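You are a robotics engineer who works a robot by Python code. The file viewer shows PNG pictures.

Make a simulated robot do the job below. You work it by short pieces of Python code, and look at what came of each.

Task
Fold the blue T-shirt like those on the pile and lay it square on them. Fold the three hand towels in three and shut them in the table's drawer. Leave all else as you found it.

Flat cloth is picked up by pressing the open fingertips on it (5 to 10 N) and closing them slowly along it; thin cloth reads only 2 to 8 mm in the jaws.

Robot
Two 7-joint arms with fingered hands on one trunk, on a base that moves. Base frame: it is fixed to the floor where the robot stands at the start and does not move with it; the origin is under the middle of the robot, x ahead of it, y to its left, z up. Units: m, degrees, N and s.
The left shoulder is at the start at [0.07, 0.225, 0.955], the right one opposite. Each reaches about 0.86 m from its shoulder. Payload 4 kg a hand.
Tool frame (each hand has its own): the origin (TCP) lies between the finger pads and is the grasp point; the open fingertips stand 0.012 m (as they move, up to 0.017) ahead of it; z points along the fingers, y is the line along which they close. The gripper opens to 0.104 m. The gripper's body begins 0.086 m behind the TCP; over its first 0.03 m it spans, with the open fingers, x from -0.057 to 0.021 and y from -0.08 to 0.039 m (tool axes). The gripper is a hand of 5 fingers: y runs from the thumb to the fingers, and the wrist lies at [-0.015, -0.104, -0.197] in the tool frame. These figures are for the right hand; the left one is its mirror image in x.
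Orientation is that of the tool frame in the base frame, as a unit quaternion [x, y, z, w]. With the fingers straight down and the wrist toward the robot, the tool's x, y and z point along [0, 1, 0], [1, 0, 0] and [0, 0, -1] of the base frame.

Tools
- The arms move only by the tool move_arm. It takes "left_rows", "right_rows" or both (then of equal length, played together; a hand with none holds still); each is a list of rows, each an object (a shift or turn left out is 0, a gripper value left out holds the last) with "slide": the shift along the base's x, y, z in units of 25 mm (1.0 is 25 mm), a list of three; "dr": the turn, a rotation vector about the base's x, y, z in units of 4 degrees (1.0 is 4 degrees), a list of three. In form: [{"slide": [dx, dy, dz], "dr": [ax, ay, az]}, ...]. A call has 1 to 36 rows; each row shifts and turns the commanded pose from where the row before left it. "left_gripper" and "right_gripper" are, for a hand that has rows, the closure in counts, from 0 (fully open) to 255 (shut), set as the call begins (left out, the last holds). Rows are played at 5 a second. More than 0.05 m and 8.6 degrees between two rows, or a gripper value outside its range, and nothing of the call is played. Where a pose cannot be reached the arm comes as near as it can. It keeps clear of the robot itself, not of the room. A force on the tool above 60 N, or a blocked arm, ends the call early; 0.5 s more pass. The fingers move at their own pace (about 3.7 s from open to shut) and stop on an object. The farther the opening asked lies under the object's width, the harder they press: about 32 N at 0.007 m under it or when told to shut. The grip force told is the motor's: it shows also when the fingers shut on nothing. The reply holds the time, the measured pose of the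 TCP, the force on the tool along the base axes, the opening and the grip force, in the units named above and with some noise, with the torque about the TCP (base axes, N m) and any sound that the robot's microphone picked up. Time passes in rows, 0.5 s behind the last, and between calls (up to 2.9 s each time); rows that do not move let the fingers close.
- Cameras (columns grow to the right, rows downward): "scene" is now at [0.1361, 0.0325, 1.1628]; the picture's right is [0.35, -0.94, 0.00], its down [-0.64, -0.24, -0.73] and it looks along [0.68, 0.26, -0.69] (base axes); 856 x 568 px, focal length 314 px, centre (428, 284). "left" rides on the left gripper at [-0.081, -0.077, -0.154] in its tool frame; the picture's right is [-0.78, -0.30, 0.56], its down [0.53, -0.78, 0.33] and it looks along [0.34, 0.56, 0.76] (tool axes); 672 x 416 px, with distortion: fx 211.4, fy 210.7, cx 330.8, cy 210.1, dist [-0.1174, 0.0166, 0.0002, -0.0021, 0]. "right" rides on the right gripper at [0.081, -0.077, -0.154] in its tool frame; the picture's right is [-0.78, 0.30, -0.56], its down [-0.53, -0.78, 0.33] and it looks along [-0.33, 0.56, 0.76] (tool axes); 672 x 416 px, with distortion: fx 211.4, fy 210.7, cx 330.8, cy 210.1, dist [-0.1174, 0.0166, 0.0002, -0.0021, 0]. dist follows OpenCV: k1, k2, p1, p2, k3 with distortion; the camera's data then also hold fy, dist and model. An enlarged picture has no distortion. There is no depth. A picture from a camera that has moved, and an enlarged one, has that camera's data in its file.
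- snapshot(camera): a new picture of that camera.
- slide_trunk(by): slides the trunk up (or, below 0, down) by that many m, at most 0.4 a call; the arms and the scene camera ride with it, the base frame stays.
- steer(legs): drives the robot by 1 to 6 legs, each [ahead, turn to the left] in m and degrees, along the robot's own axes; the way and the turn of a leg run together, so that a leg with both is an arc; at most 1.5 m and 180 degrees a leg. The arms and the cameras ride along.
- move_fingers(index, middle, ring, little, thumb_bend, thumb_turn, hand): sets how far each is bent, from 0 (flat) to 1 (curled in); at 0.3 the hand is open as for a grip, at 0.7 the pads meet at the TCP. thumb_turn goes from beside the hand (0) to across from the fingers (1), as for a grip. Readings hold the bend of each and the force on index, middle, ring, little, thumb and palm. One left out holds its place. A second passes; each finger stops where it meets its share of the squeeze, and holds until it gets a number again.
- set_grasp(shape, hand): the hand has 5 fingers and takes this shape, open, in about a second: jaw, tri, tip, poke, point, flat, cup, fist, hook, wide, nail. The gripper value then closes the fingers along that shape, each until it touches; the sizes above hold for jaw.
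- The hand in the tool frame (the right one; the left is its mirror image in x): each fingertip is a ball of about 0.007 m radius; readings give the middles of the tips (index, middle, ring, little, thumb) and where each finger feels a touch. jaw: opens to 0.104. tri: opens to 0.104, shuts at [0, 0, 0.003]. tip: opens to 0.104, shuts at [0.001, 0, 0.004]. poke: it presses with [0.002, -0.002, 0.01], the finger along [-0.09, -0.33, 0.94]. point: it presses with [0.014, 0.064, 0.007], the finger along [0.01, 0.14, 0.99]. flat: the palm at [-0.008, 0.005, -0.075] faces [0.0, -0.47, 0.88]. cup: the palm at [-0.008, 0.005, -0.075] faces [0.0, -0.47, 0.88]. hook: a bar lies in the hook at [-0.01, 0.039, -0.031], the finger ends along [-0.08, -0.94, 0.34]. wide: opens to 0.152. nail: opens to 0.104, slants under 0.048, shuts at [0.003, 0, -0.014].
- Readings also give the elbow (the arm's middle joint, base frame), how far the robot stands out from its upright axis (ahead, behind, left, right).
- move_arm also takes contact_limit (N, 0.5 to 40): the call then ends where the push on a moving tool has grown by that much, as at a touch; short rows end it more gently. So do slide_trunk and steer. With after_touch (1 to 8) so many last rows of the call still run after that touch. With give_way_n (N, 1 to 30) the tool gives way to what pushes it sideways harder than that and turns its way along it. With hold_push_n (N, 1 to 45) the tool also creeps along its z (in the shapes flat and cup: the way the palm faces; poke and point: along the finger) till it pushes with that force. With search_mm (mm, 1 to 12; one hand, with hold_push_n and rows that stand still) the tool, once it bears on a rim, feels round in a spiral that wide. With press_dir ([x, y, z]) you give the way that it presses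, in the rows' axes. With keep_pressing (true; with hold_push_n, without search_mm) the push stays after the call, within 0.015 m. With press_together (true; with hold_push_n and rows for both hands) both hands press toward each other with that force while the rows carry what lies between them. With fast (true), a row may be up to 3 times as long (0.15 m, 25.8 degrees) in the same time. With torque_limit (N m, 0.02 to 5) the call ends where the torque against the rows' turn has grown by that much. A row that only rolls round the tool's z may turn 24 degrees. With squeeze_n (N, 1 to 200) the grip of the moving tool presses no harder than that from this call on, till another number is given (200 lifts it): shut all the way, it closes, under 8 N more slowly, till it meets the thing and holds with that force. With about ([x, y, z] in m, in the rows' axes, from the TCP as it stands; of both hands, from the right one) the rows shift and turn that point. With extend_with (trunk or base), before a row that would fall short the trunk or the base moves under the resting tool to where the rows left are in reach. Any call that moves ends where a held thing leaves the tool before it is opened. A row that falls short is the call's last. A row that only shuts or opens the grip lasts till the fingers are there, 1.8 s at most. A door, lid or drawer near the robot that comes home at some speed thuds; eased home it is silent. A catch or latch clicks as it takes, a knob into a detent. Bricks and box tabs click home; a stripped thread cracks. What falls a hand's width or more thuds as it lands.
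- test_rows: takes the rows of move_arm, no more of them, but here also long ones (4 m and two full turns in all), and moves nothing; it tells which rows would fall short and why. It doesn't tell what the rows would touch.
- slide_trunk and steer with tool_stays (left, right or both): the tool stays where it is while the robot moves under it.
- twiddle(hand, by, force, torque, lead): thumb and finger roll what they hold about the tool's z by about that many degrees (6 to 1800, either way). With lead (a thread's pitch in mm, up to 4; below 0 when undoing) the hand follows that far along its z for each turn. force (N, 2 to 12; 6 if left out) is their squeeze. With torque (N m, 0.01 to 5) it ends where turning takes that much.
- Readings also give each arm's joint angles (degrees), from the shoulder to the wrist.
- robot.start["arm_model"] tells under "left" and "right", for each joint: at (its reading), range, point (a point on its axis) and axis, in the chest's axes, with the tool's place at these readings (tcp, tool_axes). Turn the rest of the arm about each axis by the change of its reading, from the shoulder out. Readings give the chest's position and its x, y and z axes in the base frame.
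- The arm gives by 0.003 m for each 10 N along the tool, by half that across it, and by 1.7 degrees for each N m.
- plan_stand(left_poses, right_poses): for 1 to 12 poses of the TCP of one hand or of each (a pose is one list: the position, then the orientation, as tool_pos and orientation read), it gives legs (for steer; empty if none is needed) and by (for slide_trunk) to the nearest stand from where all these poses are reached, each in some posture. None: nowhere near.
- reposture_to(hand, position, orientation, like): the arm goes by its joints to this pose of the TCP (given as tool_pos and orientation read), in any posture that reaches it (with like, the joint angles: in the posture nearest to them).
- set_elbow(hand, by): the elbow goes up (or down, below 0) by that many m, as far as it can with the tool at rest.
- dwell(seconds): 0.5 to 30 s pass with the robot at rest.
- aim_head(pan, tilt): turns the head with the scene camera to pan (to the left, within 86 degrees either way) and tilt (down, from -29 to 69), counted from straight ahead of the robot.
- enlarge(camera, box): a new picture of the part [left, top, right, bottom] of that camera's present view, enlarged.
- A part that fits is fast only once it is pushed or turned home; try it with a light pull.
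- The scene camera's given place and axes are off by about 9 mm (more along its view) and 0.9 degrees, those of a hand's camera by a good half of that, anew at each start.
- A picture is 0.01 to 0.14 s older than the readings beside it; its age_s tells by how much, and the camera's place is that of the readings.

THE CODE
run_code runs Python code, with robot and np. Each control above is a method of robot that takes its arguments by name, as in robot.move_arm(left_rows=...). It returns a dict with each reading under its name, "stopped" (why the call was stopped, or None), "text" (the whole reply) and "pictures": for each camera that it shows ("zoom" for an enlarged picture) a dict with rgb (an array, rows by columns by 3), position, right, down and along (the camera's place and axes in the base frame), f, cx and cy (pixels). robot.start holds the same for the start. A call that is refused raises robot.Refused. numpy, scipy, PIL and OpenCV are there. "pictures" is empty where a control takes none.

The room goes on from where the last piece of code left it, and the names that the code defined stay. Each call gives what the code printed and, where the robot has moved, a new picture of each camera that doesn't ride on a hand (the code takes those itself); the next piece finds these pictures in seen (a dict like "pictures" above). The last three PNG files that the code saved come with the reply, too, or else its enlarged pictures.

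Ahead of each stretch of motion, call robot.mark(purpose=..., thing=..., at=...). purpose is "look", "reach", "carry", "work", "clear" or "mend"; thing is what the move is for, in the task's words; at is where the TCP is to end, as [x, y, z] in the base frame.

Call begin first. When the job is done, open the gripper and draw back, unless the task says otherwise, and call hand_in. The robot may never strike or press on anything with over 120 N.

Request:
begin()

```text
The code runs in /workdir/runs/start0.
time_s: 0.0
left_tool_pos: [0.5412, 0.2765, 0.898]
left_orientation: [0.708, 0.706, 0.001, 0.001]
left_contact_force: [0.0, 0.0, 0.0]
left_ft_torque: [0.0, 0.0, 0.0]
left_width: 0.1036
left_grip_force: 0.1
left_shape: jaw
left_bend: [0.3, 0.3, 0.3, 0.3, 0.3, 0.97]
left_finger forces: [0.0, 0.0, 0.0, 0.0, 0.1, 0.2]
left_fingertips: [[-0.0056, 0.0583, 0.0031], [0.0112, 0.0583, 0.0035], [0.0284, 0.0593, -0.0001], [0.0431, 0.0573, -0.0186], [0.0001, -0.0592, 0.0013]]
left_joint angles: [87.3, 59.5, -60.3, 110.6, 70.2, -91.1, 45.6]
left_elbow: [0.253, 0.501, 0.957]
right_tool_pos: [0.5571, -0.1504, 0.8601]
right_orientation: [0.708, 0.706, -0.001, -0.001]
right_contact_force: [0.0, 0.0, 0.0]
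right_ft_torque: [0.0, 0.0, 0.0]
right_width: 0.1036
right_grip_force: 0.1
right_shape: jaw
right_bend: [0.3, 0.3, 0.3, 0.3, 0.3, 0.97]
right_finger forces: [0.0, 0.0, 0.0, 0.0, 0.0, 0.0]
right_fingertips: [[0.0063, 0.0582, 0.0026], [-0.0107, 0.0581, 0.0034], [-0.0277, 0.059, 0.0], [-0.0425, 0.0572, -0.0186], [0.0002, -0.0589, 0.0014]]
right_joint angles: [75.2, 36.0, -51.9, 109.9, -127.4, 103.6, -124.7]
right_elbow: [0.34, -0.406, 0.897]
trunk travel left (down, up): [-0.45, 0.49]
robot x, y, heading: [-0.0022, -0.0001, 0.0]
stands out: [0.63, 0.27, 0.58, 0.48]
chest position: [0.0002, 0.0001, 0.9553]
chest axes: [[1.0, 0.0, -0.0002], [0.0, 1.0, -0.0001], [0.0002, 0.0001, 1.0]]
head pan, tilt: [20.7, 43.4]
at 0 s; pictures: scene
```

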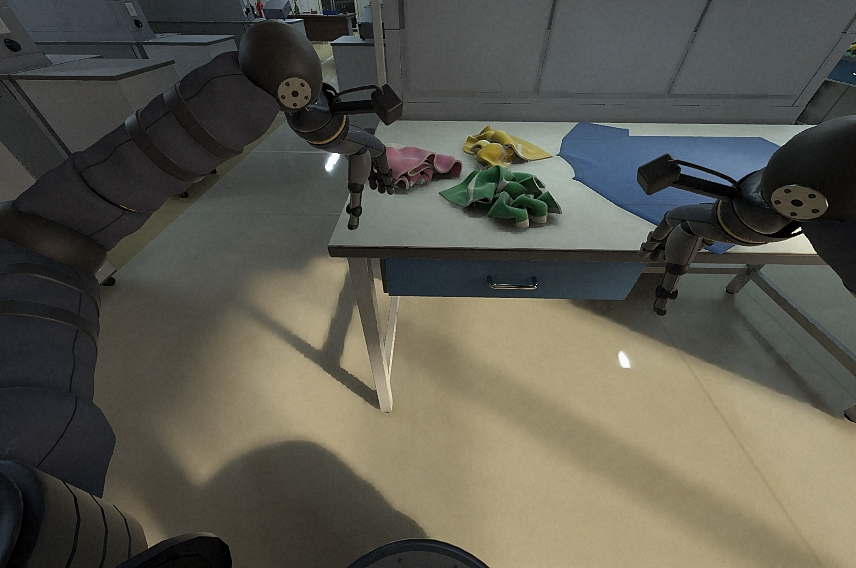

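```python
import json
from PIL import Image
print(robot.start.keys())
for k,v in robot.start.items():
    if k not in('pictures','text'): print(k, v)
for c in ['left','right']:
    r=robot.snapshot(camera=c)
    p=r['pictures'][c]
    print({k:v for k,v in p.items() if k!='rgb'})
    Image.fromarray(p['rgb']).save(c+'.png')
r=robot.enlarge(camera='scene',box=[320,90,856,330])
Image.fromarray(r['pictures']['zoom']['rgb']).save('z.png')
print({k:v for k,v in r['pictures']['zoom'].items() if k!='rgb'})
```

```text
dict_keys(['stopped', 'text', 'time_s', 'left_tool_pos', 'left_orientation', 'left_contact_force', 'left_ft_torque', 'left_width', 'left_grip_force', 'left_shape', 'left_bend', 'left_finger forces', 'left_fingertips', 'left_joint angles', 'left_elbow', 'right_tool_pos', 'right_orientation', 'right_contact_force', 'right_ft_torque', 'right_width', 'right_grip_force', 'right_shape', 'right_bend', 'right_finger forces', 'right_fingertips', 'right_joint angles', 'right_elbow', 'trunk travel left (down, up)', 'robot x, y, heading', 'stands out', 'chest position', 'chest axes', 'head pan, tilt', 'pictures', 'arm_model'])
stopped None
time_s 0.0
left_tool_pos [0.5412, 0.2765, 0.898]
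left_orientation [0.708, 0.706, 0.001, 0.001]
left_contact_force [0.0, 0.0, 0.0]
left_ft_torque [0.0, 0.0, 0.0]
left_width 0.1036
left_grip_force 0.1
left_shape jaw
left_bend [0.3, 0.3, 0.3, 0.3, 0.3, 0.97]
left_finger forces [0.0, 0.0, 0.0, 0.0, 0.1, 0.2]
left_fingertips [[-0.0056, 0.0583, 0.0031], [0.0112, 0.0583, 0.0035], [0.0284, 0.0593, -0.0001], [0.0431, 0.0573, -0.0186], [0.0001, -0.0592, 0.0013]]
left_joint angles [87.3, 59.5, -60.3, 110.6, 70.2, -91.1, 45.6]
left_elbow [0.253, 0.501, 0.957]
right_tool_pos [0.5571, -0.1504, 0.8601]
right_orientation [0.708, 0.706, -0.001, -0.001]
right_contact_force [0.0, 0.0, 0.0]
right_ft_torque [0.0, 0.0, 0.0]
right_width 0.1036
right_grip_force 0.1
right_shape jaw
right_bend [0.3, 0.3, 0.3, 0.3, 0.3, 0.97]
right_finger forces [0.0, 0.0, 0.0, 0.0, 0.0, 0.0]
right_fingertips [[0.0063, 0.0582, 0.0026], [-0.0107, 0.0581, 0.0034], [-0.0277, 0.059, 0.0], [-0.0425, 0.0572, -0.0186], [0.0002, -0.0589, 0.0014]]
right_joint angles [75.2, 36.0, -51.9, 109.9, -127.4, 103.6, -124.7]
right_elbow [0.34, -0.406, 0.897]
trunk travel left (down, up) [-0.45, 0.49]
robot x, y, heading [-0.0022, -0.0001, 0.0]
stands out [0.63, 0.27, 0.58, 0.48]
chest position [0.0002, 0.0001, 0.9553]
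chest axes [[1.0, 0.0, -0.0002], [0.0, 1.0, -0.0001], [0.0002, 0.0001, 1.0]]
head pan, tilt [20.7, 43.4]
arm_model {'left': {'at': [87.28, 59.53, -60.35, 110.65, 70.15, -91.12, 45.61], 'range': [[-66.0, 170.0], [-23.0, 147.0], [-147.0, 147.0], [2.0, 144.0], [-164.0, 164.0], [-115.0, 115.0], [-172.0, 172.0]], 'point': [[0.0698, 0.1549, 0.0001], [0.0698, 0.2249, 0.0001], [0.12, 0.3103, -0.0023], [0.2524, 0.5005, 0.0014], [0.3212, 0.4425, 0.0476], [0.4358, 0.2915, 0.1399], [0.469, 0.2915, 0.096]], 'axis': [[0.0, -1.0, -0.0001], [0.0473, -0.0001, 0.9989], [-0.5065, -0.8619, 0.0239], [0.3848, -0.2508, -0.8883], [-0.5434, 0.7163, -0.4377], [-0.5711, -0.6976, -0.4327], [-0.6046, 0.0009, 0.7965]], 'slides': [False, False, False, False, False, False, False], 'tcp': [0.5409, 0.2764, -0.057], 'tool_axes': [[0.0026, 1.0, 0.0009], [1.0, -0.0026, 0.0035], [0.0035, 0.0009, -1.0]]}, 'right': {'at': [75.24, 36.0, -51.88, 109.87, -127.37, 103.59, -124.7], 'range': [[-66.0, 170.0], [-23.0, 147.0], [-147.0, 147.0], [2.0, 144.0], [-164.0, 164.0], [-115.0, 115.0], [-172.0, 172.0]], 'point': [[0.0698, -0.1551, 0.0001], [0.0698, -0.2251, 0.0001], [0.1473, -0.2833, -0.0203], [0.3401, -0.4063, -0.0583], [0.3889, -0.3338, -0.0073], [0.4527, -0.1655, 0.1025], [0.4857, -0.1656, 0.0585]], 'axis': [[0.0, -1.0, -0.0001], [-0.2546, 0.0001, -0.967], [0.7824, -0.5878, -0.206], [-0.1506, -0.4994, 0.8532], [0.3025, 0.7983, 0.5207], [-0.6566, 0.5705, -0.4933], [0.6005, -0.0003, -0.7996]], 'slides': [False, False, False, False, False, False, False], 'tcp': [0.5568, -0.1506, -0.0949], 'tool_axes': [[0.0014, 1.0, 0.0006], [1.0, -0.0014, -0.0017], [-0.0017, 0.0006, -1.0]]}}
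{'position': array([0.4643, 0.1946, 1.0515]), 'right': array([-0.2948, -0.775 , -0.5589]), 'down': array([-0.7749,  0.5362, -0.3347]), 'along': array([ 0.5591,  0.3344, -0.7587]), 'f': 211.4, 'cx': 330.8, 'cy': 210.1, 'fy': 210.7, 'dist': array([-0.1174,  0.0166,  0.0002, -0.0021,  0.    ]), 'model': 'radial', 'age_s': 0.05}
{'position': array([ 0.4797, -0.0694,  1.0145]), 'right': array([ 0.2967, -0.7767,  0.5556]), 'down': array([-0.7774, -0.5343, -0.3318]), 'along': array([ 0.5546, -0.3335, -0.7624]), 'f': 211.4, 'cx': 330.8, 'cy': 210.1, 'fy': 210.7, 'dist': array([-0.1174,  0.0166,  0.0002, -0.0021,  0.    ]), 'model': 'radial', 'age_s': 0.053}
{'position': array([0.1361, 0.0325, 1.1628]), 'right': array([ 0.3534, -0.9355,  0.    ]), 'down': array([-0.6433, -0.243 , -0.726 ]), 'along': array([ 0.6791,  0.2566, -0.6877]), 'f': 500.7, 'cx': 172.5, 'cy': 402.2, 'age_s': 0.036}
at 0 s; pictures: left.png, right.png, z.png
```

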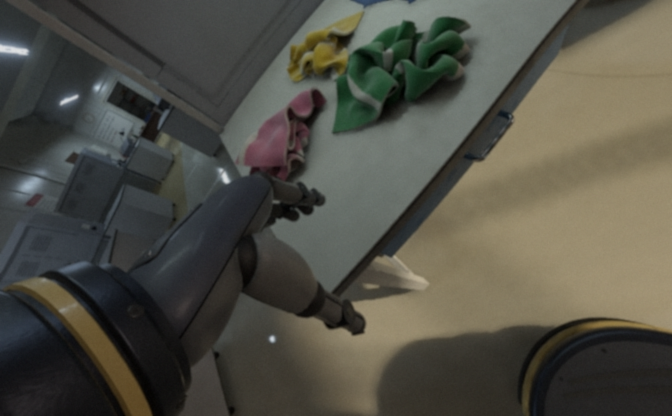

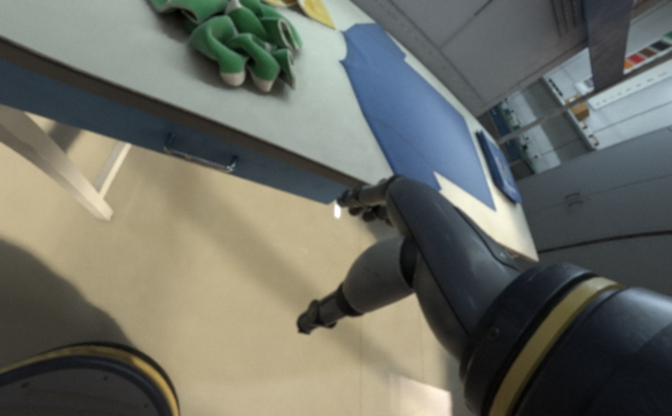

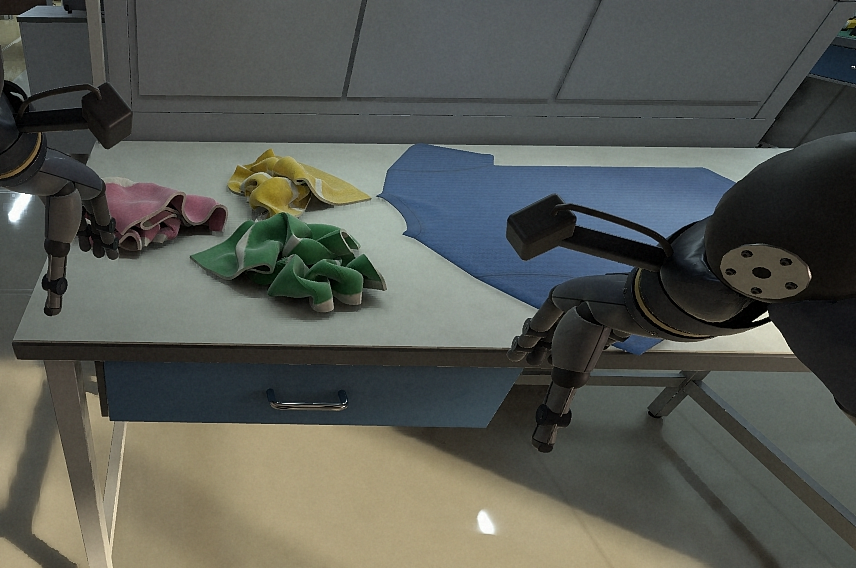

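```python
import cv2
from scipy.spatial.transform import Rotation as Rot
from PIL import Image, ImageDraw
def ray(p,u,v):
    fx=p['f']; fy=p.get('fy',fx)
    if 'dist' in p and p['dist'] is not None:
        K=np.array([[fx,0,p['cx']],[0,fy,p['cy']],[0,0,1.]])
        xy=cv2.undistortPointsIter(np.array([[[u,v]]],float),K,np.array(p['dist'],float),None,None,(3,100,1e-9))[0,0]
    else: xy=np.array([(u-p['cx'])/fx,(v-p['cy'])/fy])
    d=xy[0]*np.array(p['right'])+xy[1]*np.array(p['down'])+np.array(p['along'])
    return np.array(p['position']),d/np.linalg.norm(d)
def onz(p,u,v,z):
    o,d=ray(p,u,v); return o+d*(z-o[2])/d[2]
def proj(p,X):
    X=np.asarray(X,float); D=X-np.array(p['position'])
    zz=D@np.array(p['along']); x=D@np.array(p['right'])/zz; y=D@np.array(p['down'])/zz
    if 'dist' in p and p['dist'] is not None:
        k1,k2,p1,p2,k3=p['dist']; r2=x*x+y*y; s=1+k1*r2+k2*r2*r2+k3*r2**3
        x,y=x*s+2*p1*x*y+p2*(r2+2*x*x), y*s+p1*(r2+2*y*y)+2*p2*x*y
    u=p['cx']+p['f']*x; v=p['cy']+p.get('fy',p['f'])*y
    return np.stack([np.where(zz>0,u,-1e4),np.where(zz>0,v,-1e4)],-1)
def tri(*obs):
    A=np.zeros((3,3));b=np.zeros(3);R=[]
    for p,u,v in obs:
        o,d=ray(p,u,v); M=np.eye(3)-np.outer(d,d); A+=M;b+=M@o;R.append((o,M))
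    X=np.linalg.solve(A,b)
    return X,[round(float(np.linalg.norm(M@(X-o))),4) for o,M in R]
def snap(c): return robot.snapshot(camera=c)['pictures'][c]
def zoom(c,box,name=None):
    p=robot.enlarge(camera=c,box=[int(b) for b in box])['pictures']['zoom']
    if name: Image.fromarray(p['rgb']).save(name)
    return p
S0=snap('scene');L0=snap('left');R0=snap('right')
zl=zoom('left',[220,0,560,310],'zl.png')
zr=zoom('right',[100,0,560,270],'zr.png')
zs=zoom('scene',[320,110,660,320],'zs.png')
print(zl['rgb'].shape,zr['rgb'].shape,zs['rgb'].shape)
```

```text
(416, 672, 3) (416, 672, 3) (568, 856, 3)
at 0 s; pictures: zl.png, zr.png, zs.png
```

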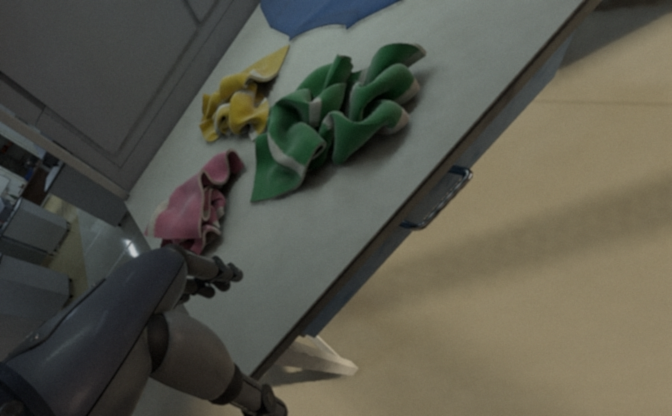

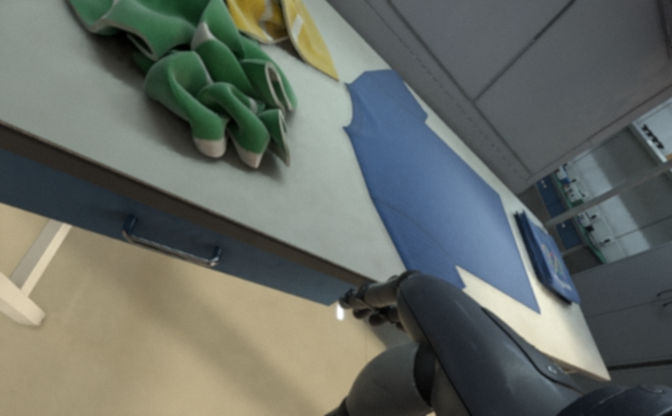

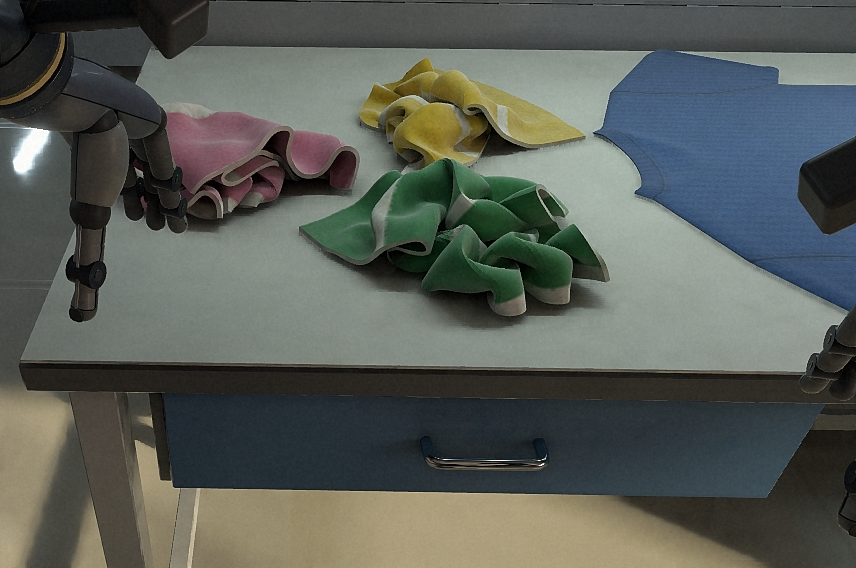

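```python
print('yellow tip',tri((zs,585,137),(zl,289,45),(zr,339,81)))
print('neck far',tri((zs,594,133),(zl,290,39),(zr,345,84)))
print('neck near',tri((zs,635,193),(zl,348,28),(zr,344,127)))
print('green tip',tri((zs,300,228),(zl,251,202)))
print('handle L',tri((zs,425,441),(zl,403,225),(zr,133,219)))
print('handle R',tri((zs,540,443),(zl,453,169),(zr,217,250)))
print('drawer BR',tri((zs,768,497),(zr,330,305),(zl,556,72)))
for z in (0.73,0.75,0.77):
    print(z,[onz(zs,*q,z).round(3) for q in [(20,362),(800,374),(150,46),(850,54)]])
    print('  L',[onz(zl,*q,z).round(3) for q in [(252,373),(585,0),(125,200)]])
    print('  R',[onz(zr,*q,z).round(3) for q in [(0,120),(375,281),(610,377)]])
```

```text
yellow tip (array([1.12638816, 0.01025015, 0.80139029]), [0.008, 0.0034, 0.0059])
neck far (array([1.14177420e+00, 5.92451844e-05, 8.01615059e-01]), [0.0093, 0.0041, 0.0072])
neck near (array([ 0.9854214 , -0.04914448,  0.80460024]), [0.0076, 0.0021, 0.006])
green tip (array([0.76096317, 0.24022994, 0.82538268]), [0.0016, 0.0016])
handle L (array([0.6565208 , 0.08151171, 0.69933301]), [0.0067, 0.0024, 0.005])
handle R (array([ 0.68412072, -0.00999287,  0.70481044]), [0.0046, 0.0007, 0.0045])
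drawer BR (array([ 0.7618919 , -0.21830027,  0.64456931]), [0.0045, 0.0035, 0.0038])
0.73 [array([0.601, 0.454, 0.73 ]), array([ 0.833, -0.211,  0.73 ]), array([1.48 , 0.772, 0.73 ]), array([ 1.869, -0.384,  0.73 ])]
  L [array([0.556, 0.385, 0.73 ]), array([ 0.768, -0.219,  0.73 ]), array([1.472, 0.745, 0.73 ])]
  R [array([0.652, 0.189, 0.73 ]), array([ 0.801, -0.253,  0.73 ]), array([ 1.366, -1.826,  0.73 ])]
0.75 [array([0.58 , 0.435, 0.75 ]), array([ 0.801, -0.2  ,  0.75 ]), array([1.418, 0.737, 0.75 ]), array([ 1.789, -0.364,  0.75 ])]
  L [array([0.55 , 0.373, 0.75 ]), array([ 0.749, -0.193,  0.75 ]), array([1.409, 0.711, 0.75 ])]
  R [array([0.64 , 0.171, 0.75 ]), array([ 0.779, -0.24 ,  0.75 ]), array([ 1.304, -1.703,  0.75 ])]
0.77 [array([0.558, 0.415, 0.77 ]), array([ 0.769, -0.188,  0.77 ]), array([1.356, 0.703, 0.77 ]), array([ 1.709, -0.345,  0.77 ])]
  L [array([0.545, 0.361, 0.77 ]), array([ 0.73 , -0.167,  0.77 ]), array([1.347, 0.677, 0.77 ])]
  R [array([0.628, 0.153, 0.77 ]), array([ 0.756, -0.227,  0.77 ]), array([ 1.242, -1.579,  0.77 ])]
at 0 s; pictures: none, as the robot has not moved
```

```python
robot.mark(purpose='look',thing='blue T-shirt and the pile',at=[0.557,-0.15,1.21])
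r=robot.slide_trunk(by=0.35)
S1=snap('scene');L1=snap('left');R1=snap('right')
Image.fromarray(S1['rgb']).save('s1.png')
zs1=zoom('scene',[330,190,660,410])
r=robot.aim_head(pan=-20,tilt=40)
print(r['text'])
Image.fromarray(R1['rgb']).save('r1.png')
```

```text
time_s: 6.5
left_tool_pos: [0.5413, 0.2764, 1.2477]
left_orientation: [0.708, 0.706, 0.001, 0.001]
left_contact_force: [0.5, -1.2, -0.6]
left_ft_torque: [0.16, -0.18, 0.04]
left_width: 0.1036
left_grip_force: 0.0
left_shape: jaw
left_bend: [0.3, 0.3, 0.3, 0.3, 0.3, 0.97]
left_finger forces: [0.1, 0.0, 0.1, 0.0, 0.1, 0.0]
left_fingertips: [[-0.0056, 0.0583, 0.0031], [0.0112, 0.0583, 0.0035], [0.0284, 0.0593, -0.0001], [0.0431, 0.0573, -0.0186], [0.0001, -0.0592, 0.0013]]
left_joint angles: [87.3, 59.5, -60.4, 110.6, 70.2, -91.1, 45.6]
left_elbow: [0.253, 0.501, 1.307]
right_tool_pos: [0.5573, -0.1506, 1.2098]
right_orientation: [0.708, 0.706, -0.001, -0.001]
right_contact_force: [0.7, -1.4, -1.2]
right_ft_torque: [0.24, -0.02, 0.13]
right_width: 0.1036
right_grip_force: 0.0
right_shape: jaw
right_bend: [0.3, 0.3, 0.3, 0.3, 0.3, 0.97]
right_finger forces: [0.0, 0.0, 0.0, 0.1, 0.1, 0.0]
right_fingertips: [[0.0063, 0.0582, 0.0026], [-0.0107, 0.0581, 0.0034], [-0.0277, 0.059, 0.0], [-0.0425, 0.0572, -0.0186], [0.0002, -0.0589, 0.0014]]
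right_joint angles: [75.2, 36.0, -51.9, 109.9, -127.4, 103.6, -124.7]
right_elbow: [0.34, -0.406, 1.247]
trunk travel left (down, up): [-0.8, 0.14]
robot x, y, heading: [-0.0022, -0.0001, 0.0]
stands out: [0.63, 0.27, 0.58, 0.48]
chest position: [0.0002, 0.0001, 1.305]
chest axes: [[1.0, 0.0, -0.0002], [0.0, 1.0, -0.0001], [0.0002, 0.0001, 1.0]]
head pan, tilt: [-19.9, 40.0]
at 6 s; pictures: scene, s1.png, r1.png
```

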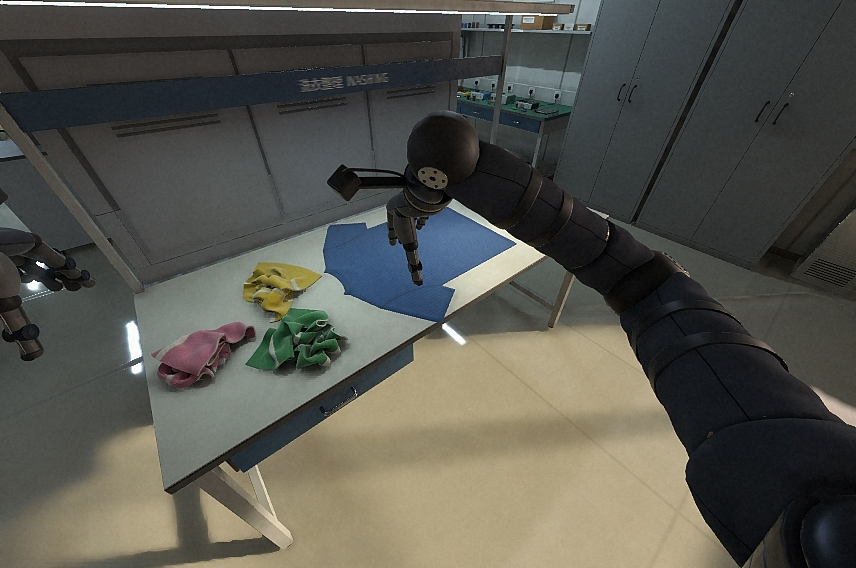

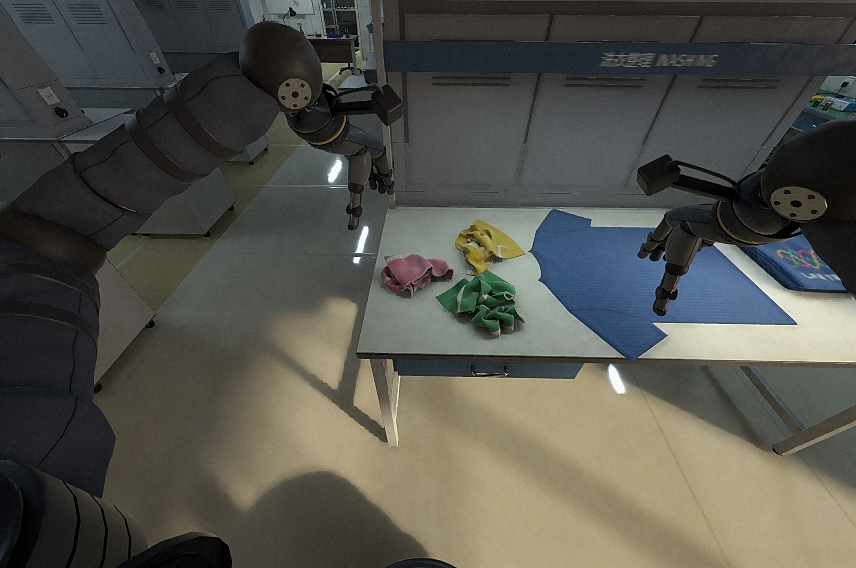

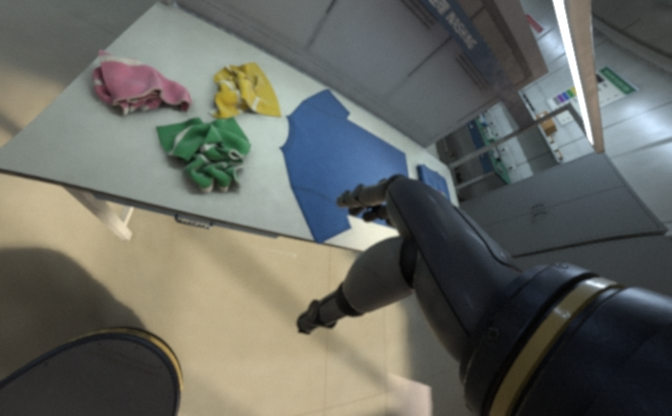

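```python
S2=seen['scene']
Image.fromarray(zs1['rgb']).save('a.png')
print('corner FL',tri((S0,328,247),(S1,356,353),(S2,165,489)))
print('corner FL',tri((S0,328,247),(S1,356,353)))
print('yel',tri((S0,552,156),(S1,525,253),(S2,322,275)))
print('neck near',tri((S0,573,179),(S1,539,280),(S2,344,293)))
print('sleeve far',tri((S0,629,129),(S1,591,219),(S2,366,223)))
print('leg',tri((S0,391,412),(S1,398,446),(S2,290,548)))
def ortho(p,z,x0,x1,y0,y1,res=0.002,frame=None,grid=0.1,name=None,marks=None):
    # picture: up = +x, left = +y (in frame)
    xs=np.arange(x1,x0,-res); ys=np.arange(y1,y0,-res)
    X,Y=np.meshgrid(xs,ys,indexing='ij')
    P=np.stack([X,Y,np.full_like(X,z)],-1)
    if frame is not None: P=frame(P)
    uv=proj(p,P).astype(np.float32)
    im=cv2.remap(p['rgb'],uv[...,0],uv[...,1],cv2.INTER_CUBIC)
    if name:
        I=Image.fromarray(im); d=ImageDraw.Draw(I,'RGBA')
        if grid:
            for x in np.arange(np.ceil(x0/grid)*grid,x1,grid):
                v=(x1-x)/res; d.line([0,v,I.width,v],fill=(255,255,0,60)); d.text((2,v-11),'%.2f'%x,fill=(255,0,0))
            for y in np.arange(np.ceil(y0/grid)*grid,y1,grid):
                u=(y1-y)/res; d.line([u,0,u,I.height],fill=(255,255,0,60)); d.text((u+2,2),'%.2f'%y,fill=(255,0,0))
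        for m in (marks or []):
            u=(y1-m[1])/res; v=(x1-m[0])/res; d.ellipse([u-3,v-3,u+3,v+3],outline=(255,0,0,255))
        I.save(name)
    return im
ortho(S1,0.78,0.3,1.9,-1.6,0.8,0.0025,name='o1.png');
ortho(S2,0.78,0.3,1.9,-1.6,0.8,0.0025,name='o2.png');
```

```text
corner FL (array([0.5211542 , 0.38465778, 0.80153537]), [0.0018, 0.0021, 0.003])
corner FL (array([0.51844134, 0.38122523, 0.80385064]), [0.0009, 0.0009])
yel (array([1.10746855, 0.02246044, 0.81198901]), [0.0028, 0.0014, 0.0034])
neck near (array([ 0.98318984, -0.04015834,  0.80817104]), [0.0033, 0.003, 0.006])
sleeve far (array([ 1.42733847, -0.20081433,  0.81625039]), [0.002, 0.0008, 0.0013])
leg (array([0.54223223, 0.3275841 , 0.10449135]), [0.0072, 0.0087, 0.0113])
at 6 s; pictures: a.png, o1.png, o2.png
```

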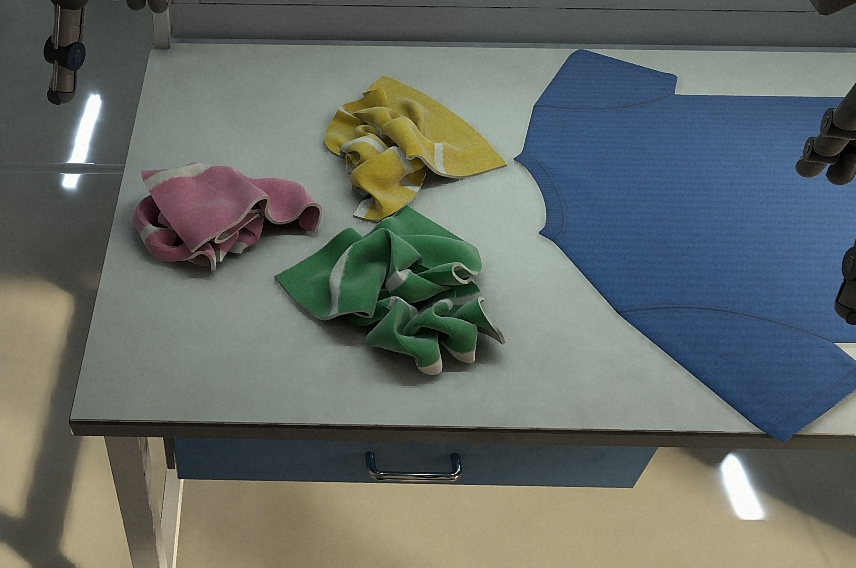

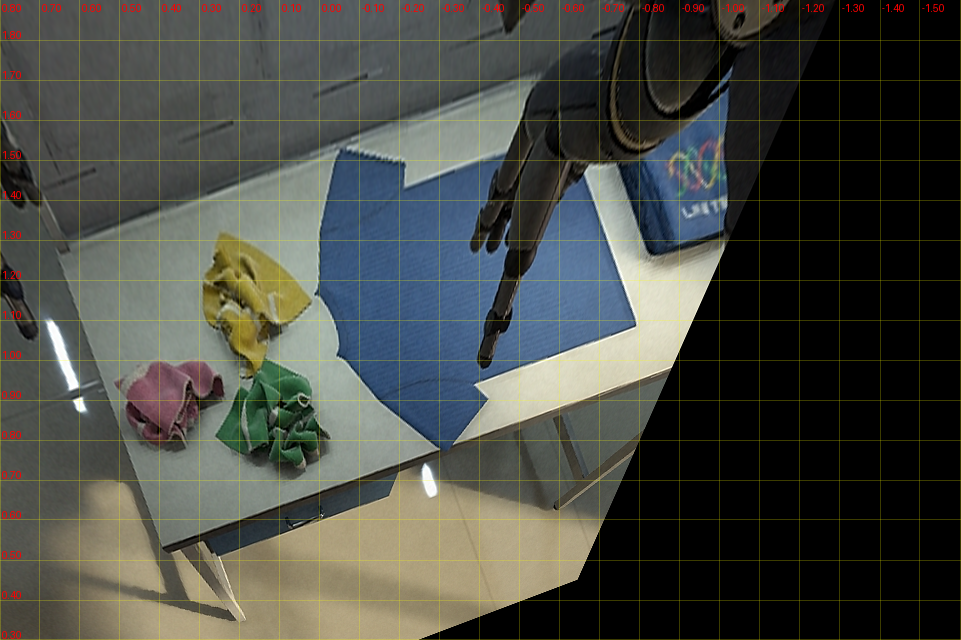

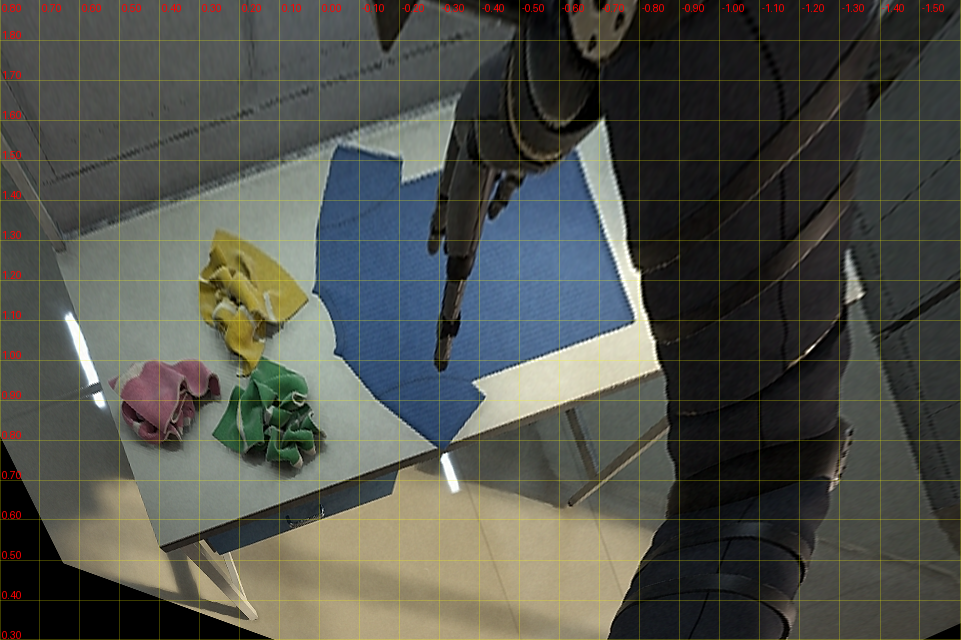

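```python
ZT=0.80
a=onz(S1,356,353,ZT); b=onz(S1,850,363,ZT); c=onz(S2,165,489,ZT); d=onz(S2,546,256,ZT)
print(a,b,c,d, np.degrees(np.arctan2(b[0]-a[0],a[1]-b[1])), np.degrees(np.arctan2(d[0]-c[0],c[1]-d[1])))
TH=np.radians(19.3); TO=np.array([0.522,0.386,0])
RT=Rot.from_euler('z',TH).as_matrix()
def T2B(P): return np.asarray(P,float)@RT.T+TO
def B2T(P): return (np.asarray(P,float)-TO)@RT
ortho(S1,ZT,-0.3,0.9,-2.0,0.2,0.002,frame=T2B,name='o1.png');
ortho(S2,ZT,-0.3,0.9,-2.0,0.2,0.002,frame=T2B,name='o2.png');
print('robot in T',B2T([0,0,0]))
AM=robot.start['arm_model']
def fk(side,q,all=False):
    m=AM[side]; R=np.eye(3); t=np.zeros(3); pts=[];axs=[]
    for i in range(7):
        p=np.array(m['point'][i]); a=np.array(m['axis'][i]); a=a/np.linalg.norm(a)
        pts.append(R@p+t); axs.append(R@a)
        Ri=Rot.from_rotvec(a*np.radians(q[i]-m['at'][i])).as_matrix()
        t=R@(p-Ri@p)+t; R=R@Ri
    P=R@np.array(m['tcp'])+t; Rt=R@np.array(m['tool_axes']).T
    return (P,Rt,np.array(pts),np.array(axs)) if all else (P,Rt)
for s in('left','right'):
    P,R_,pts,axs=fk(s,[0]*7,True); print(s,P.round(3),R_.round(2),pts.round(3),axs.round(2),sep='\n')
```

```text
[0.51988513 0.38382653 0.8       ] [ 0.94853943 -0.83800569  0.8       ] [0.52343686 0.38897871 0.8       ] [ 0.94869979 -0.82652371  0.8       ] 19.332355489023943 19.283204456744638
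robot in T [-0.62024265 -0.19177865  0.        ]
left
[ 0.035  0.21  -0.86 ]
[[-0.   0.8 -0.6]
 [ 1.   0.   0. ]
 [ 0.  -0.6 -0.8]]
[[ 0.07   0.155  0.   ]
 [ 0.07   0.225  0.   ]
 [ 0.07   0.225 -0.099]
 [ 0.09   0.225 -0.33 ]
 [ 0.07   0.225 -0.429]
 [ 0.07   0.225 -0.64 ]
 [ 0.07   0.225 -0.695]]
[[ 0. -1. -0.]
 [ 1. -0.  0.]
 [-0. -0.  1.]
 [ 0. -1. -0.]
 [-0. -0.  1.]
 [ 0. -1. -0.]
 [-0. -0.  1.]]
right
[ 0.035 -0.21  -0.86 ]
[[-0.   0.8 -0.6]
 [ 1.  -0.  -0. ]
 [-0.  -0.6 -0.8]]
[[ 0.07  -0.155  0.   ]
 [ 0.07  -0.225  0.   ]
 [ 0.07  -0.225 -0.099]
 [ 0.09  -0.225 -0.33 ]
 [ 0.07  -0.225 -0.429]
 [ 0.07  -0.225 -0.64 ]
 [ 0.07  -0.225 -0.695]]
[[ 0. -1. -0.]
 [-1.  0. -0.]
 [ 0.  0. -1.]
 [ 0. -1. -0.]
 [ 0.  0. -1.]
 [ 0. -1.  0.]
 [ 0. -0. -1.]]
at 6 s; pictures: o1.png, o2.png
```

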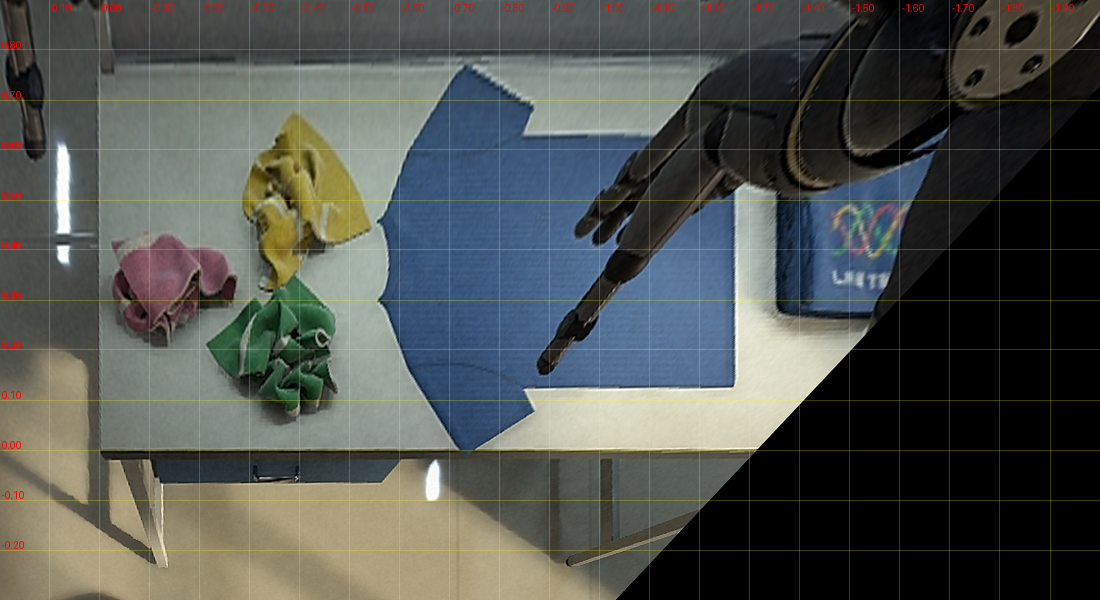

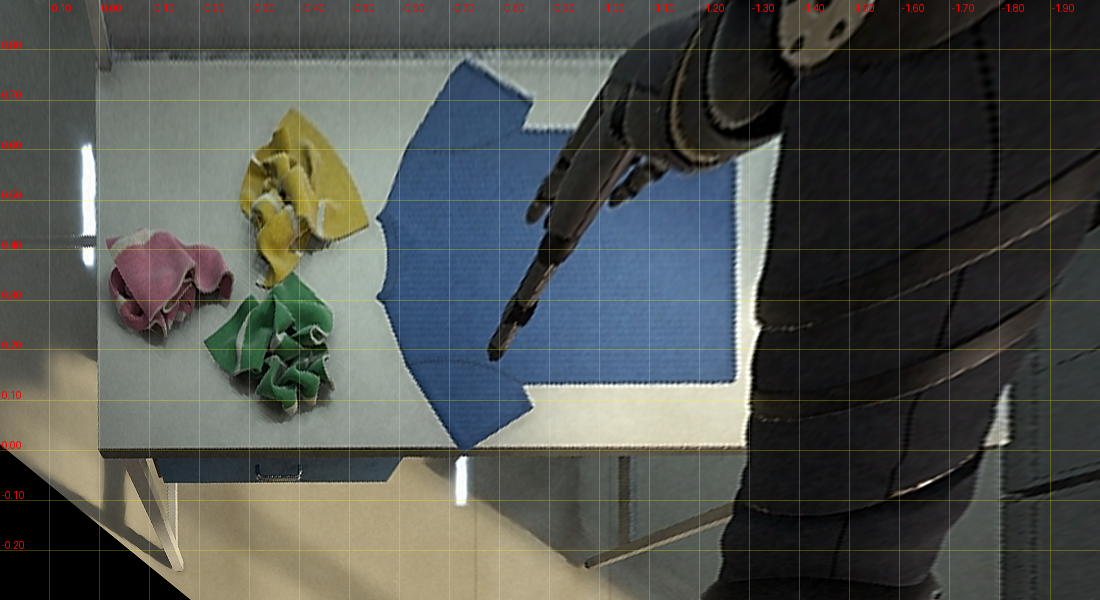

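```python
print('base front',tri((S0,420,539),(S1,420,559)))
for z in(0.1,0.2,0.3):
    print(z,[onz(R1,u,v,z).round(2) for u,v in [(0,383),(60,342),(120,328),(165,340),(183,380),(175,412)]])
    print(z,[onz(R0,u,v,z).round(2) for u,v in [(0,368),(60,347),(100,342),(150,360),(178,400)]])
print('left leg foot',B2T(onz(S1,392,446,0)), B2T(onz(S2,284,548,0)))
print('right leg foot',B2T(onz(S1,777,452,0)), B2T(onz(S2,551,327,0)))
print('shelf',B2T(tri((S1,388,42),(S2,3,95))[0]))
z=zoom('scene',[380,150,660,340],'a.png')
q=robot.start['left_orientation']
def qmul(R): return Rot.from_matrix(R).as_quat().tolist()
RD=np.array([[0,1,0],[1,0,0],[0,0,-1.]]).T
def Rz(d): return Rot.from_euler('z',d,degrees=True).as_matrix()
for X in (0.45,0.55,0.62):
    r=robot.plan_stand(left_poses=[list(T2B([X,-0.72,0.81]))+qmul(RT@RD)],right_poses=[list(T2B([X,-1.22,0.81]))+qmul(RT@RD)])
    print(X,r['text'])
```

```text
base front (array([0.23416949, 0.09126678, 0.29927145]), [0.003, 0.003])
0.1 [array([0.02, 0.29, 0.1 ]), array([0.13, 0.25, 0.1 ]), array([0.24, 0.1 , 0.1 ]), array([ 0.26, -0.09,  0.1 ]), array([ 0.14, -0.24,  0.1 ]), array([ 0.01, -0.27,  0.1 ])]
0.1 [array([0.17, 0.21, 0.1 ]), array([0.22, 0.15, 0.1 ]), array([0.26, 0.08, 0.1 ]), array([ 0.26, -0.07,  0.1 ]), array([ 0.18, -0.21,  0.1 ])]
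0.2 [array([0.05, 0.26, 0.2 ]), array([0.16, 0.23, 0.2 ]), array([0.26, 0.09, 0.2 ]), array([ 0.28, -0.08,  0.2 ]), array([ 0.17, -0.23,  0.2 ]), array([ 0.05, -0.26,  0.2 ])]
0.2 [array([0.2 , 0.18, 0.2 ]), array([0.25, 0.13, 0.2 ]), array([0.28, 0.06, 0.2 ]), array([ 0.28, -0.07,  0.2 ]), array([ 0.21, -0.19,  0.2 ])]
0.3 [array([0.09, 0.23, 0.3 ]), array([0.19, 0.2 , 0.3 ]), array([0.28, 0.08, 0.3 ]), array([ 0.3 , -0.08,  0.3 ]), array([ 0.19, -0.21,  0.3 ]), array([ 0.09, -0.24,  0.3 ])]
0.3 [array([0.24, 0.15, 0.3 ]), array([0.28, 0.11, 0.3 ]), array([0.3 , 0.05, 0.3 ]), array([ 0.31, -0.07,  0.3 ]), array([ 0.24, -0.18,  0.3 ])]
left leg foot [ 0.04209905 -0.02990624  0.        ] [ 0.04905407 -0.01701107  0.        ]
right leg foot [ 0.05885929 -1.7570683   0.        ] [ 0.06470631 -1.75729946  0.        ]
shelf [ 0.5465729  -0.07646197  1.40921212]
0.45 legs: [[0.0, -21.8], [0.8078, 0.0], [0.0, 21.8]]
by: -0.1
0.55 legs: [[0.0, -21.8], [0.8078, 0.0], [0.0, 36.8]]
by: -0.2
0.62 legs: [[0.0, -28.6], [0.9397, 0.0], [0.0, 43.6]]
by: -0.1
at 6 s; pictures: scene, a.png
```

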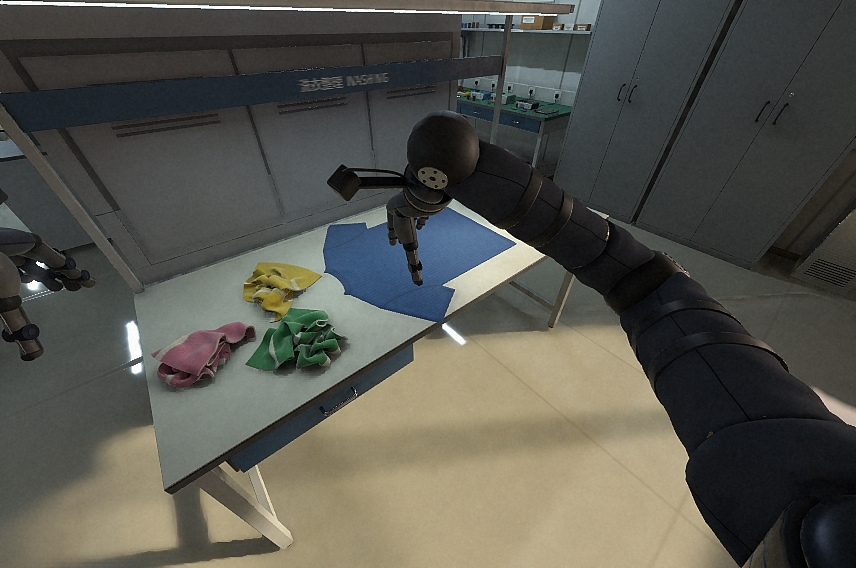

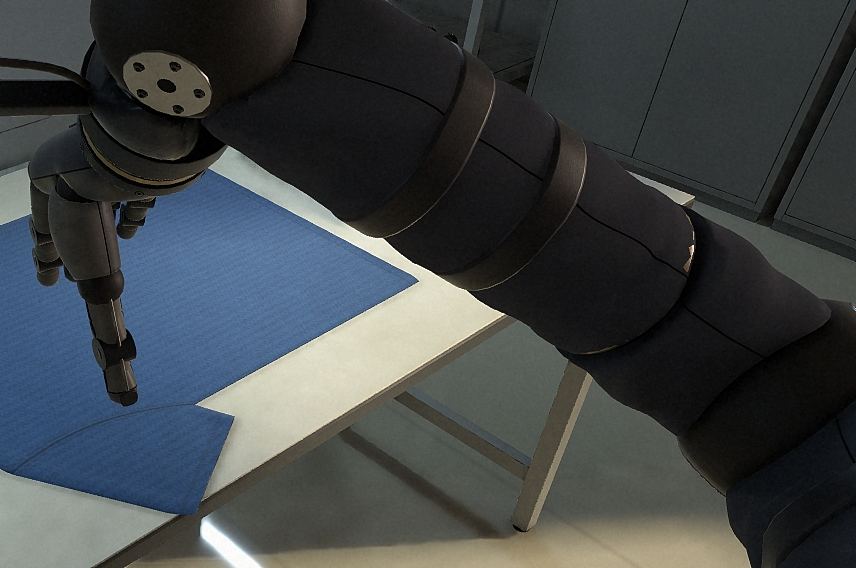

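```python
from scipy.optimize import fsolve, least_squares
ST=r_last=None
def state():
    return robot.snapshot(camera='scene')
def poseT(r):
    x,y,h=r['robot x, y, heading']; p=B2T([x,y,0]); return np.array([p[0],p[1],h-np.degrees(TH)])
r=state(); print([k for k in r.keys()])
p0=np.array([*B2T([-0.0022,0,0])[:2],-19.3])
def legs_to(p0,p1,Rr=0.2,h0=None):
    def f(v):
        h,d=v; s=np.sign(p1[2]-h); a0,a1=np.radians(h),np.radians(p1[2])
        return [p0[0]+d*np.cos(a0)+s*Rr*(np.sin(a1)-np.sin(a0))-p1[0], p0[1]+d*np.sin(a0)-s*Rr*(np.cos(a1)-np.cos(a0))-p1[1]]
    h,d=fsolve(f,[np.degrees(np.arctan2(p1[1]-p0[1],p1[0]-p0[0])) if h0 is None else h0,0.5])
    return [[0.0,float(h-p0[2])],[float(d),0.0],[float(Rr*abs(np.radians(p1[2]-h))),float(p1[2]-h)]]
lg=legs_to(p0,[-0.31,-0.96,0]); print(lg)
robot.mark(purpose='reach',thing='blue T-shirt',at=T2B([0.24,-1.11,1.21]).tolist())
r=robot.steer(legs=lg)
print(r['stopped'],poseT(r))
r=robot.aim_head(pan=0,tilt=58)
print(r['text'])
S3=snap('scene');L3=snap('left');R3=snap('right')
Image.fromarray(R3['rgb']).save('r.png');Image.fromarray(L3['rgb']).save('l.png')
```

```text
['stopped', 'text', 'taken', 'pictures']
[[0.0, -59.88360508812558], [0.6174508374274782, 0.0], [0.2764029244773452, 79.18360508812557]]
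None [-0.30964354 -0.95863259  0.2       ]
time_s: 17.7
left_tool_pos: [0.9658, -0.1838, 1.2475]
left_orientation: [0.579, 0.815, 0.001, 0.001]
left_contact_force: [1.8, -1.8, 0.5]
left_ft_torque: [0.15, 0.15, 0.16]
left_width: 0.1036
left_grip_force: 0.1
left_shape: jaw
left_bend: [0.3, 0.3, 0.3, 0.3, 0.3, 0.97]
left_finger forces: [0.0, 0.0, 0.1, 0.0, 0.1, 0.1]
left_fingertips: [[-0.0056, 0.0583, 0.0031], [0.0112, 0.0583, 0.0035], [0.0284, 0.0593, -0.0001], [0.0431, 0.0573, -0.0186], [0.0001, -0.0592, 0.0013]]
left_joint angles: [87.2, 59.5, -60.3, 110.6, 70.1, -91.1, 45.6]
left_elbow: [0.619, -0.068, 1.306]
right_tool_pos: [1.1212, -0.5813, 1.2099]
right_orientation: [0.579, 0.815, -0.001, 0.0]
right_contact_force: [1.7, 1.2, 0.3]
right_ft_torque: [-0.18, 0.14, 0.14]
right_width: 0.1036
right_grip_force: 0.2
right_shape: jaw
right_bend: [0.3, 0.3, 0.3, 0.3, 0.3, 0.97]
right_finger forces: [0.0, 0.0, 0.0, 0.0, 0.0, 0.1]
right_fingertips: [[0.0063, 0.0582, 0.0026], [-0.0107, 0.0581, 0.0034], [-0.0277, 0.059, 0.0], [-0.0425, 0.0572, -0.0186], [0.0002, -0.0589, 0.0014]]
right_joint angles: [75.3, 36.0, -52.0, 109.9, -127.3, 103.6, -124.6]
right_elbow: [1.001, -0.895, 1.247]
trunk travel left (down, up): [-0.8, 0.14]
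robot x, y, heading: [0.5466, -0.6211, 19.5]
stands out: [0.63, 0.27, 0.58, 0.48]
chest position: [0.5461, -0.6236, 1.305]
chest axes: [[0.9438, 0.3305, -0.0002], [-0.3305, 0.9438, -0.0001], [0.0002, 0.0001, 1.0]]
head pan, tilt: [0.0, 57.9]
at 18 s; pictures: scene, r.png, l.png
```

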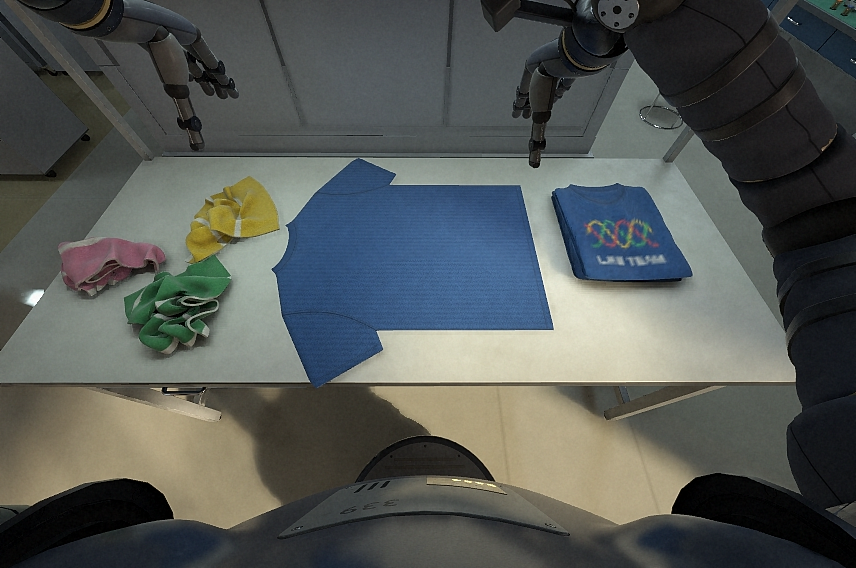

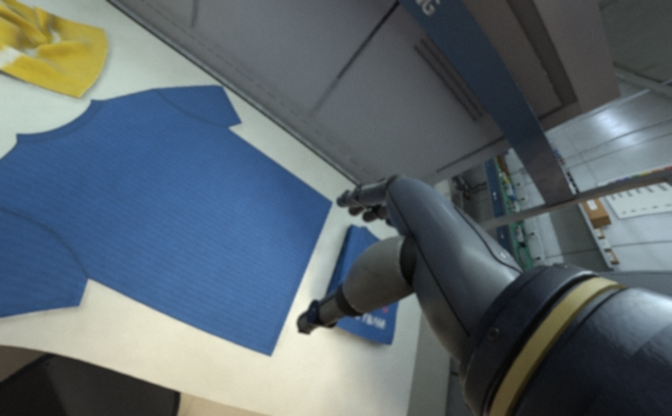

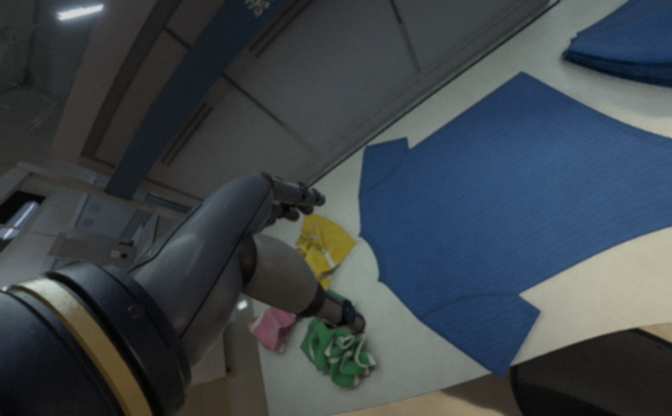

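```python
zp=zoom('scene',[530,170,710,295],'a.png')
zsh=zoom('scene',[230,145,600,395],'b.png')
ortho(S3,ZT,-0.15,0.85,-1.9,0.1,0.002,frame=T2B,name='o1.png');
```

```text
at 18 s; pictures: a.png, b.png, o1.png
```

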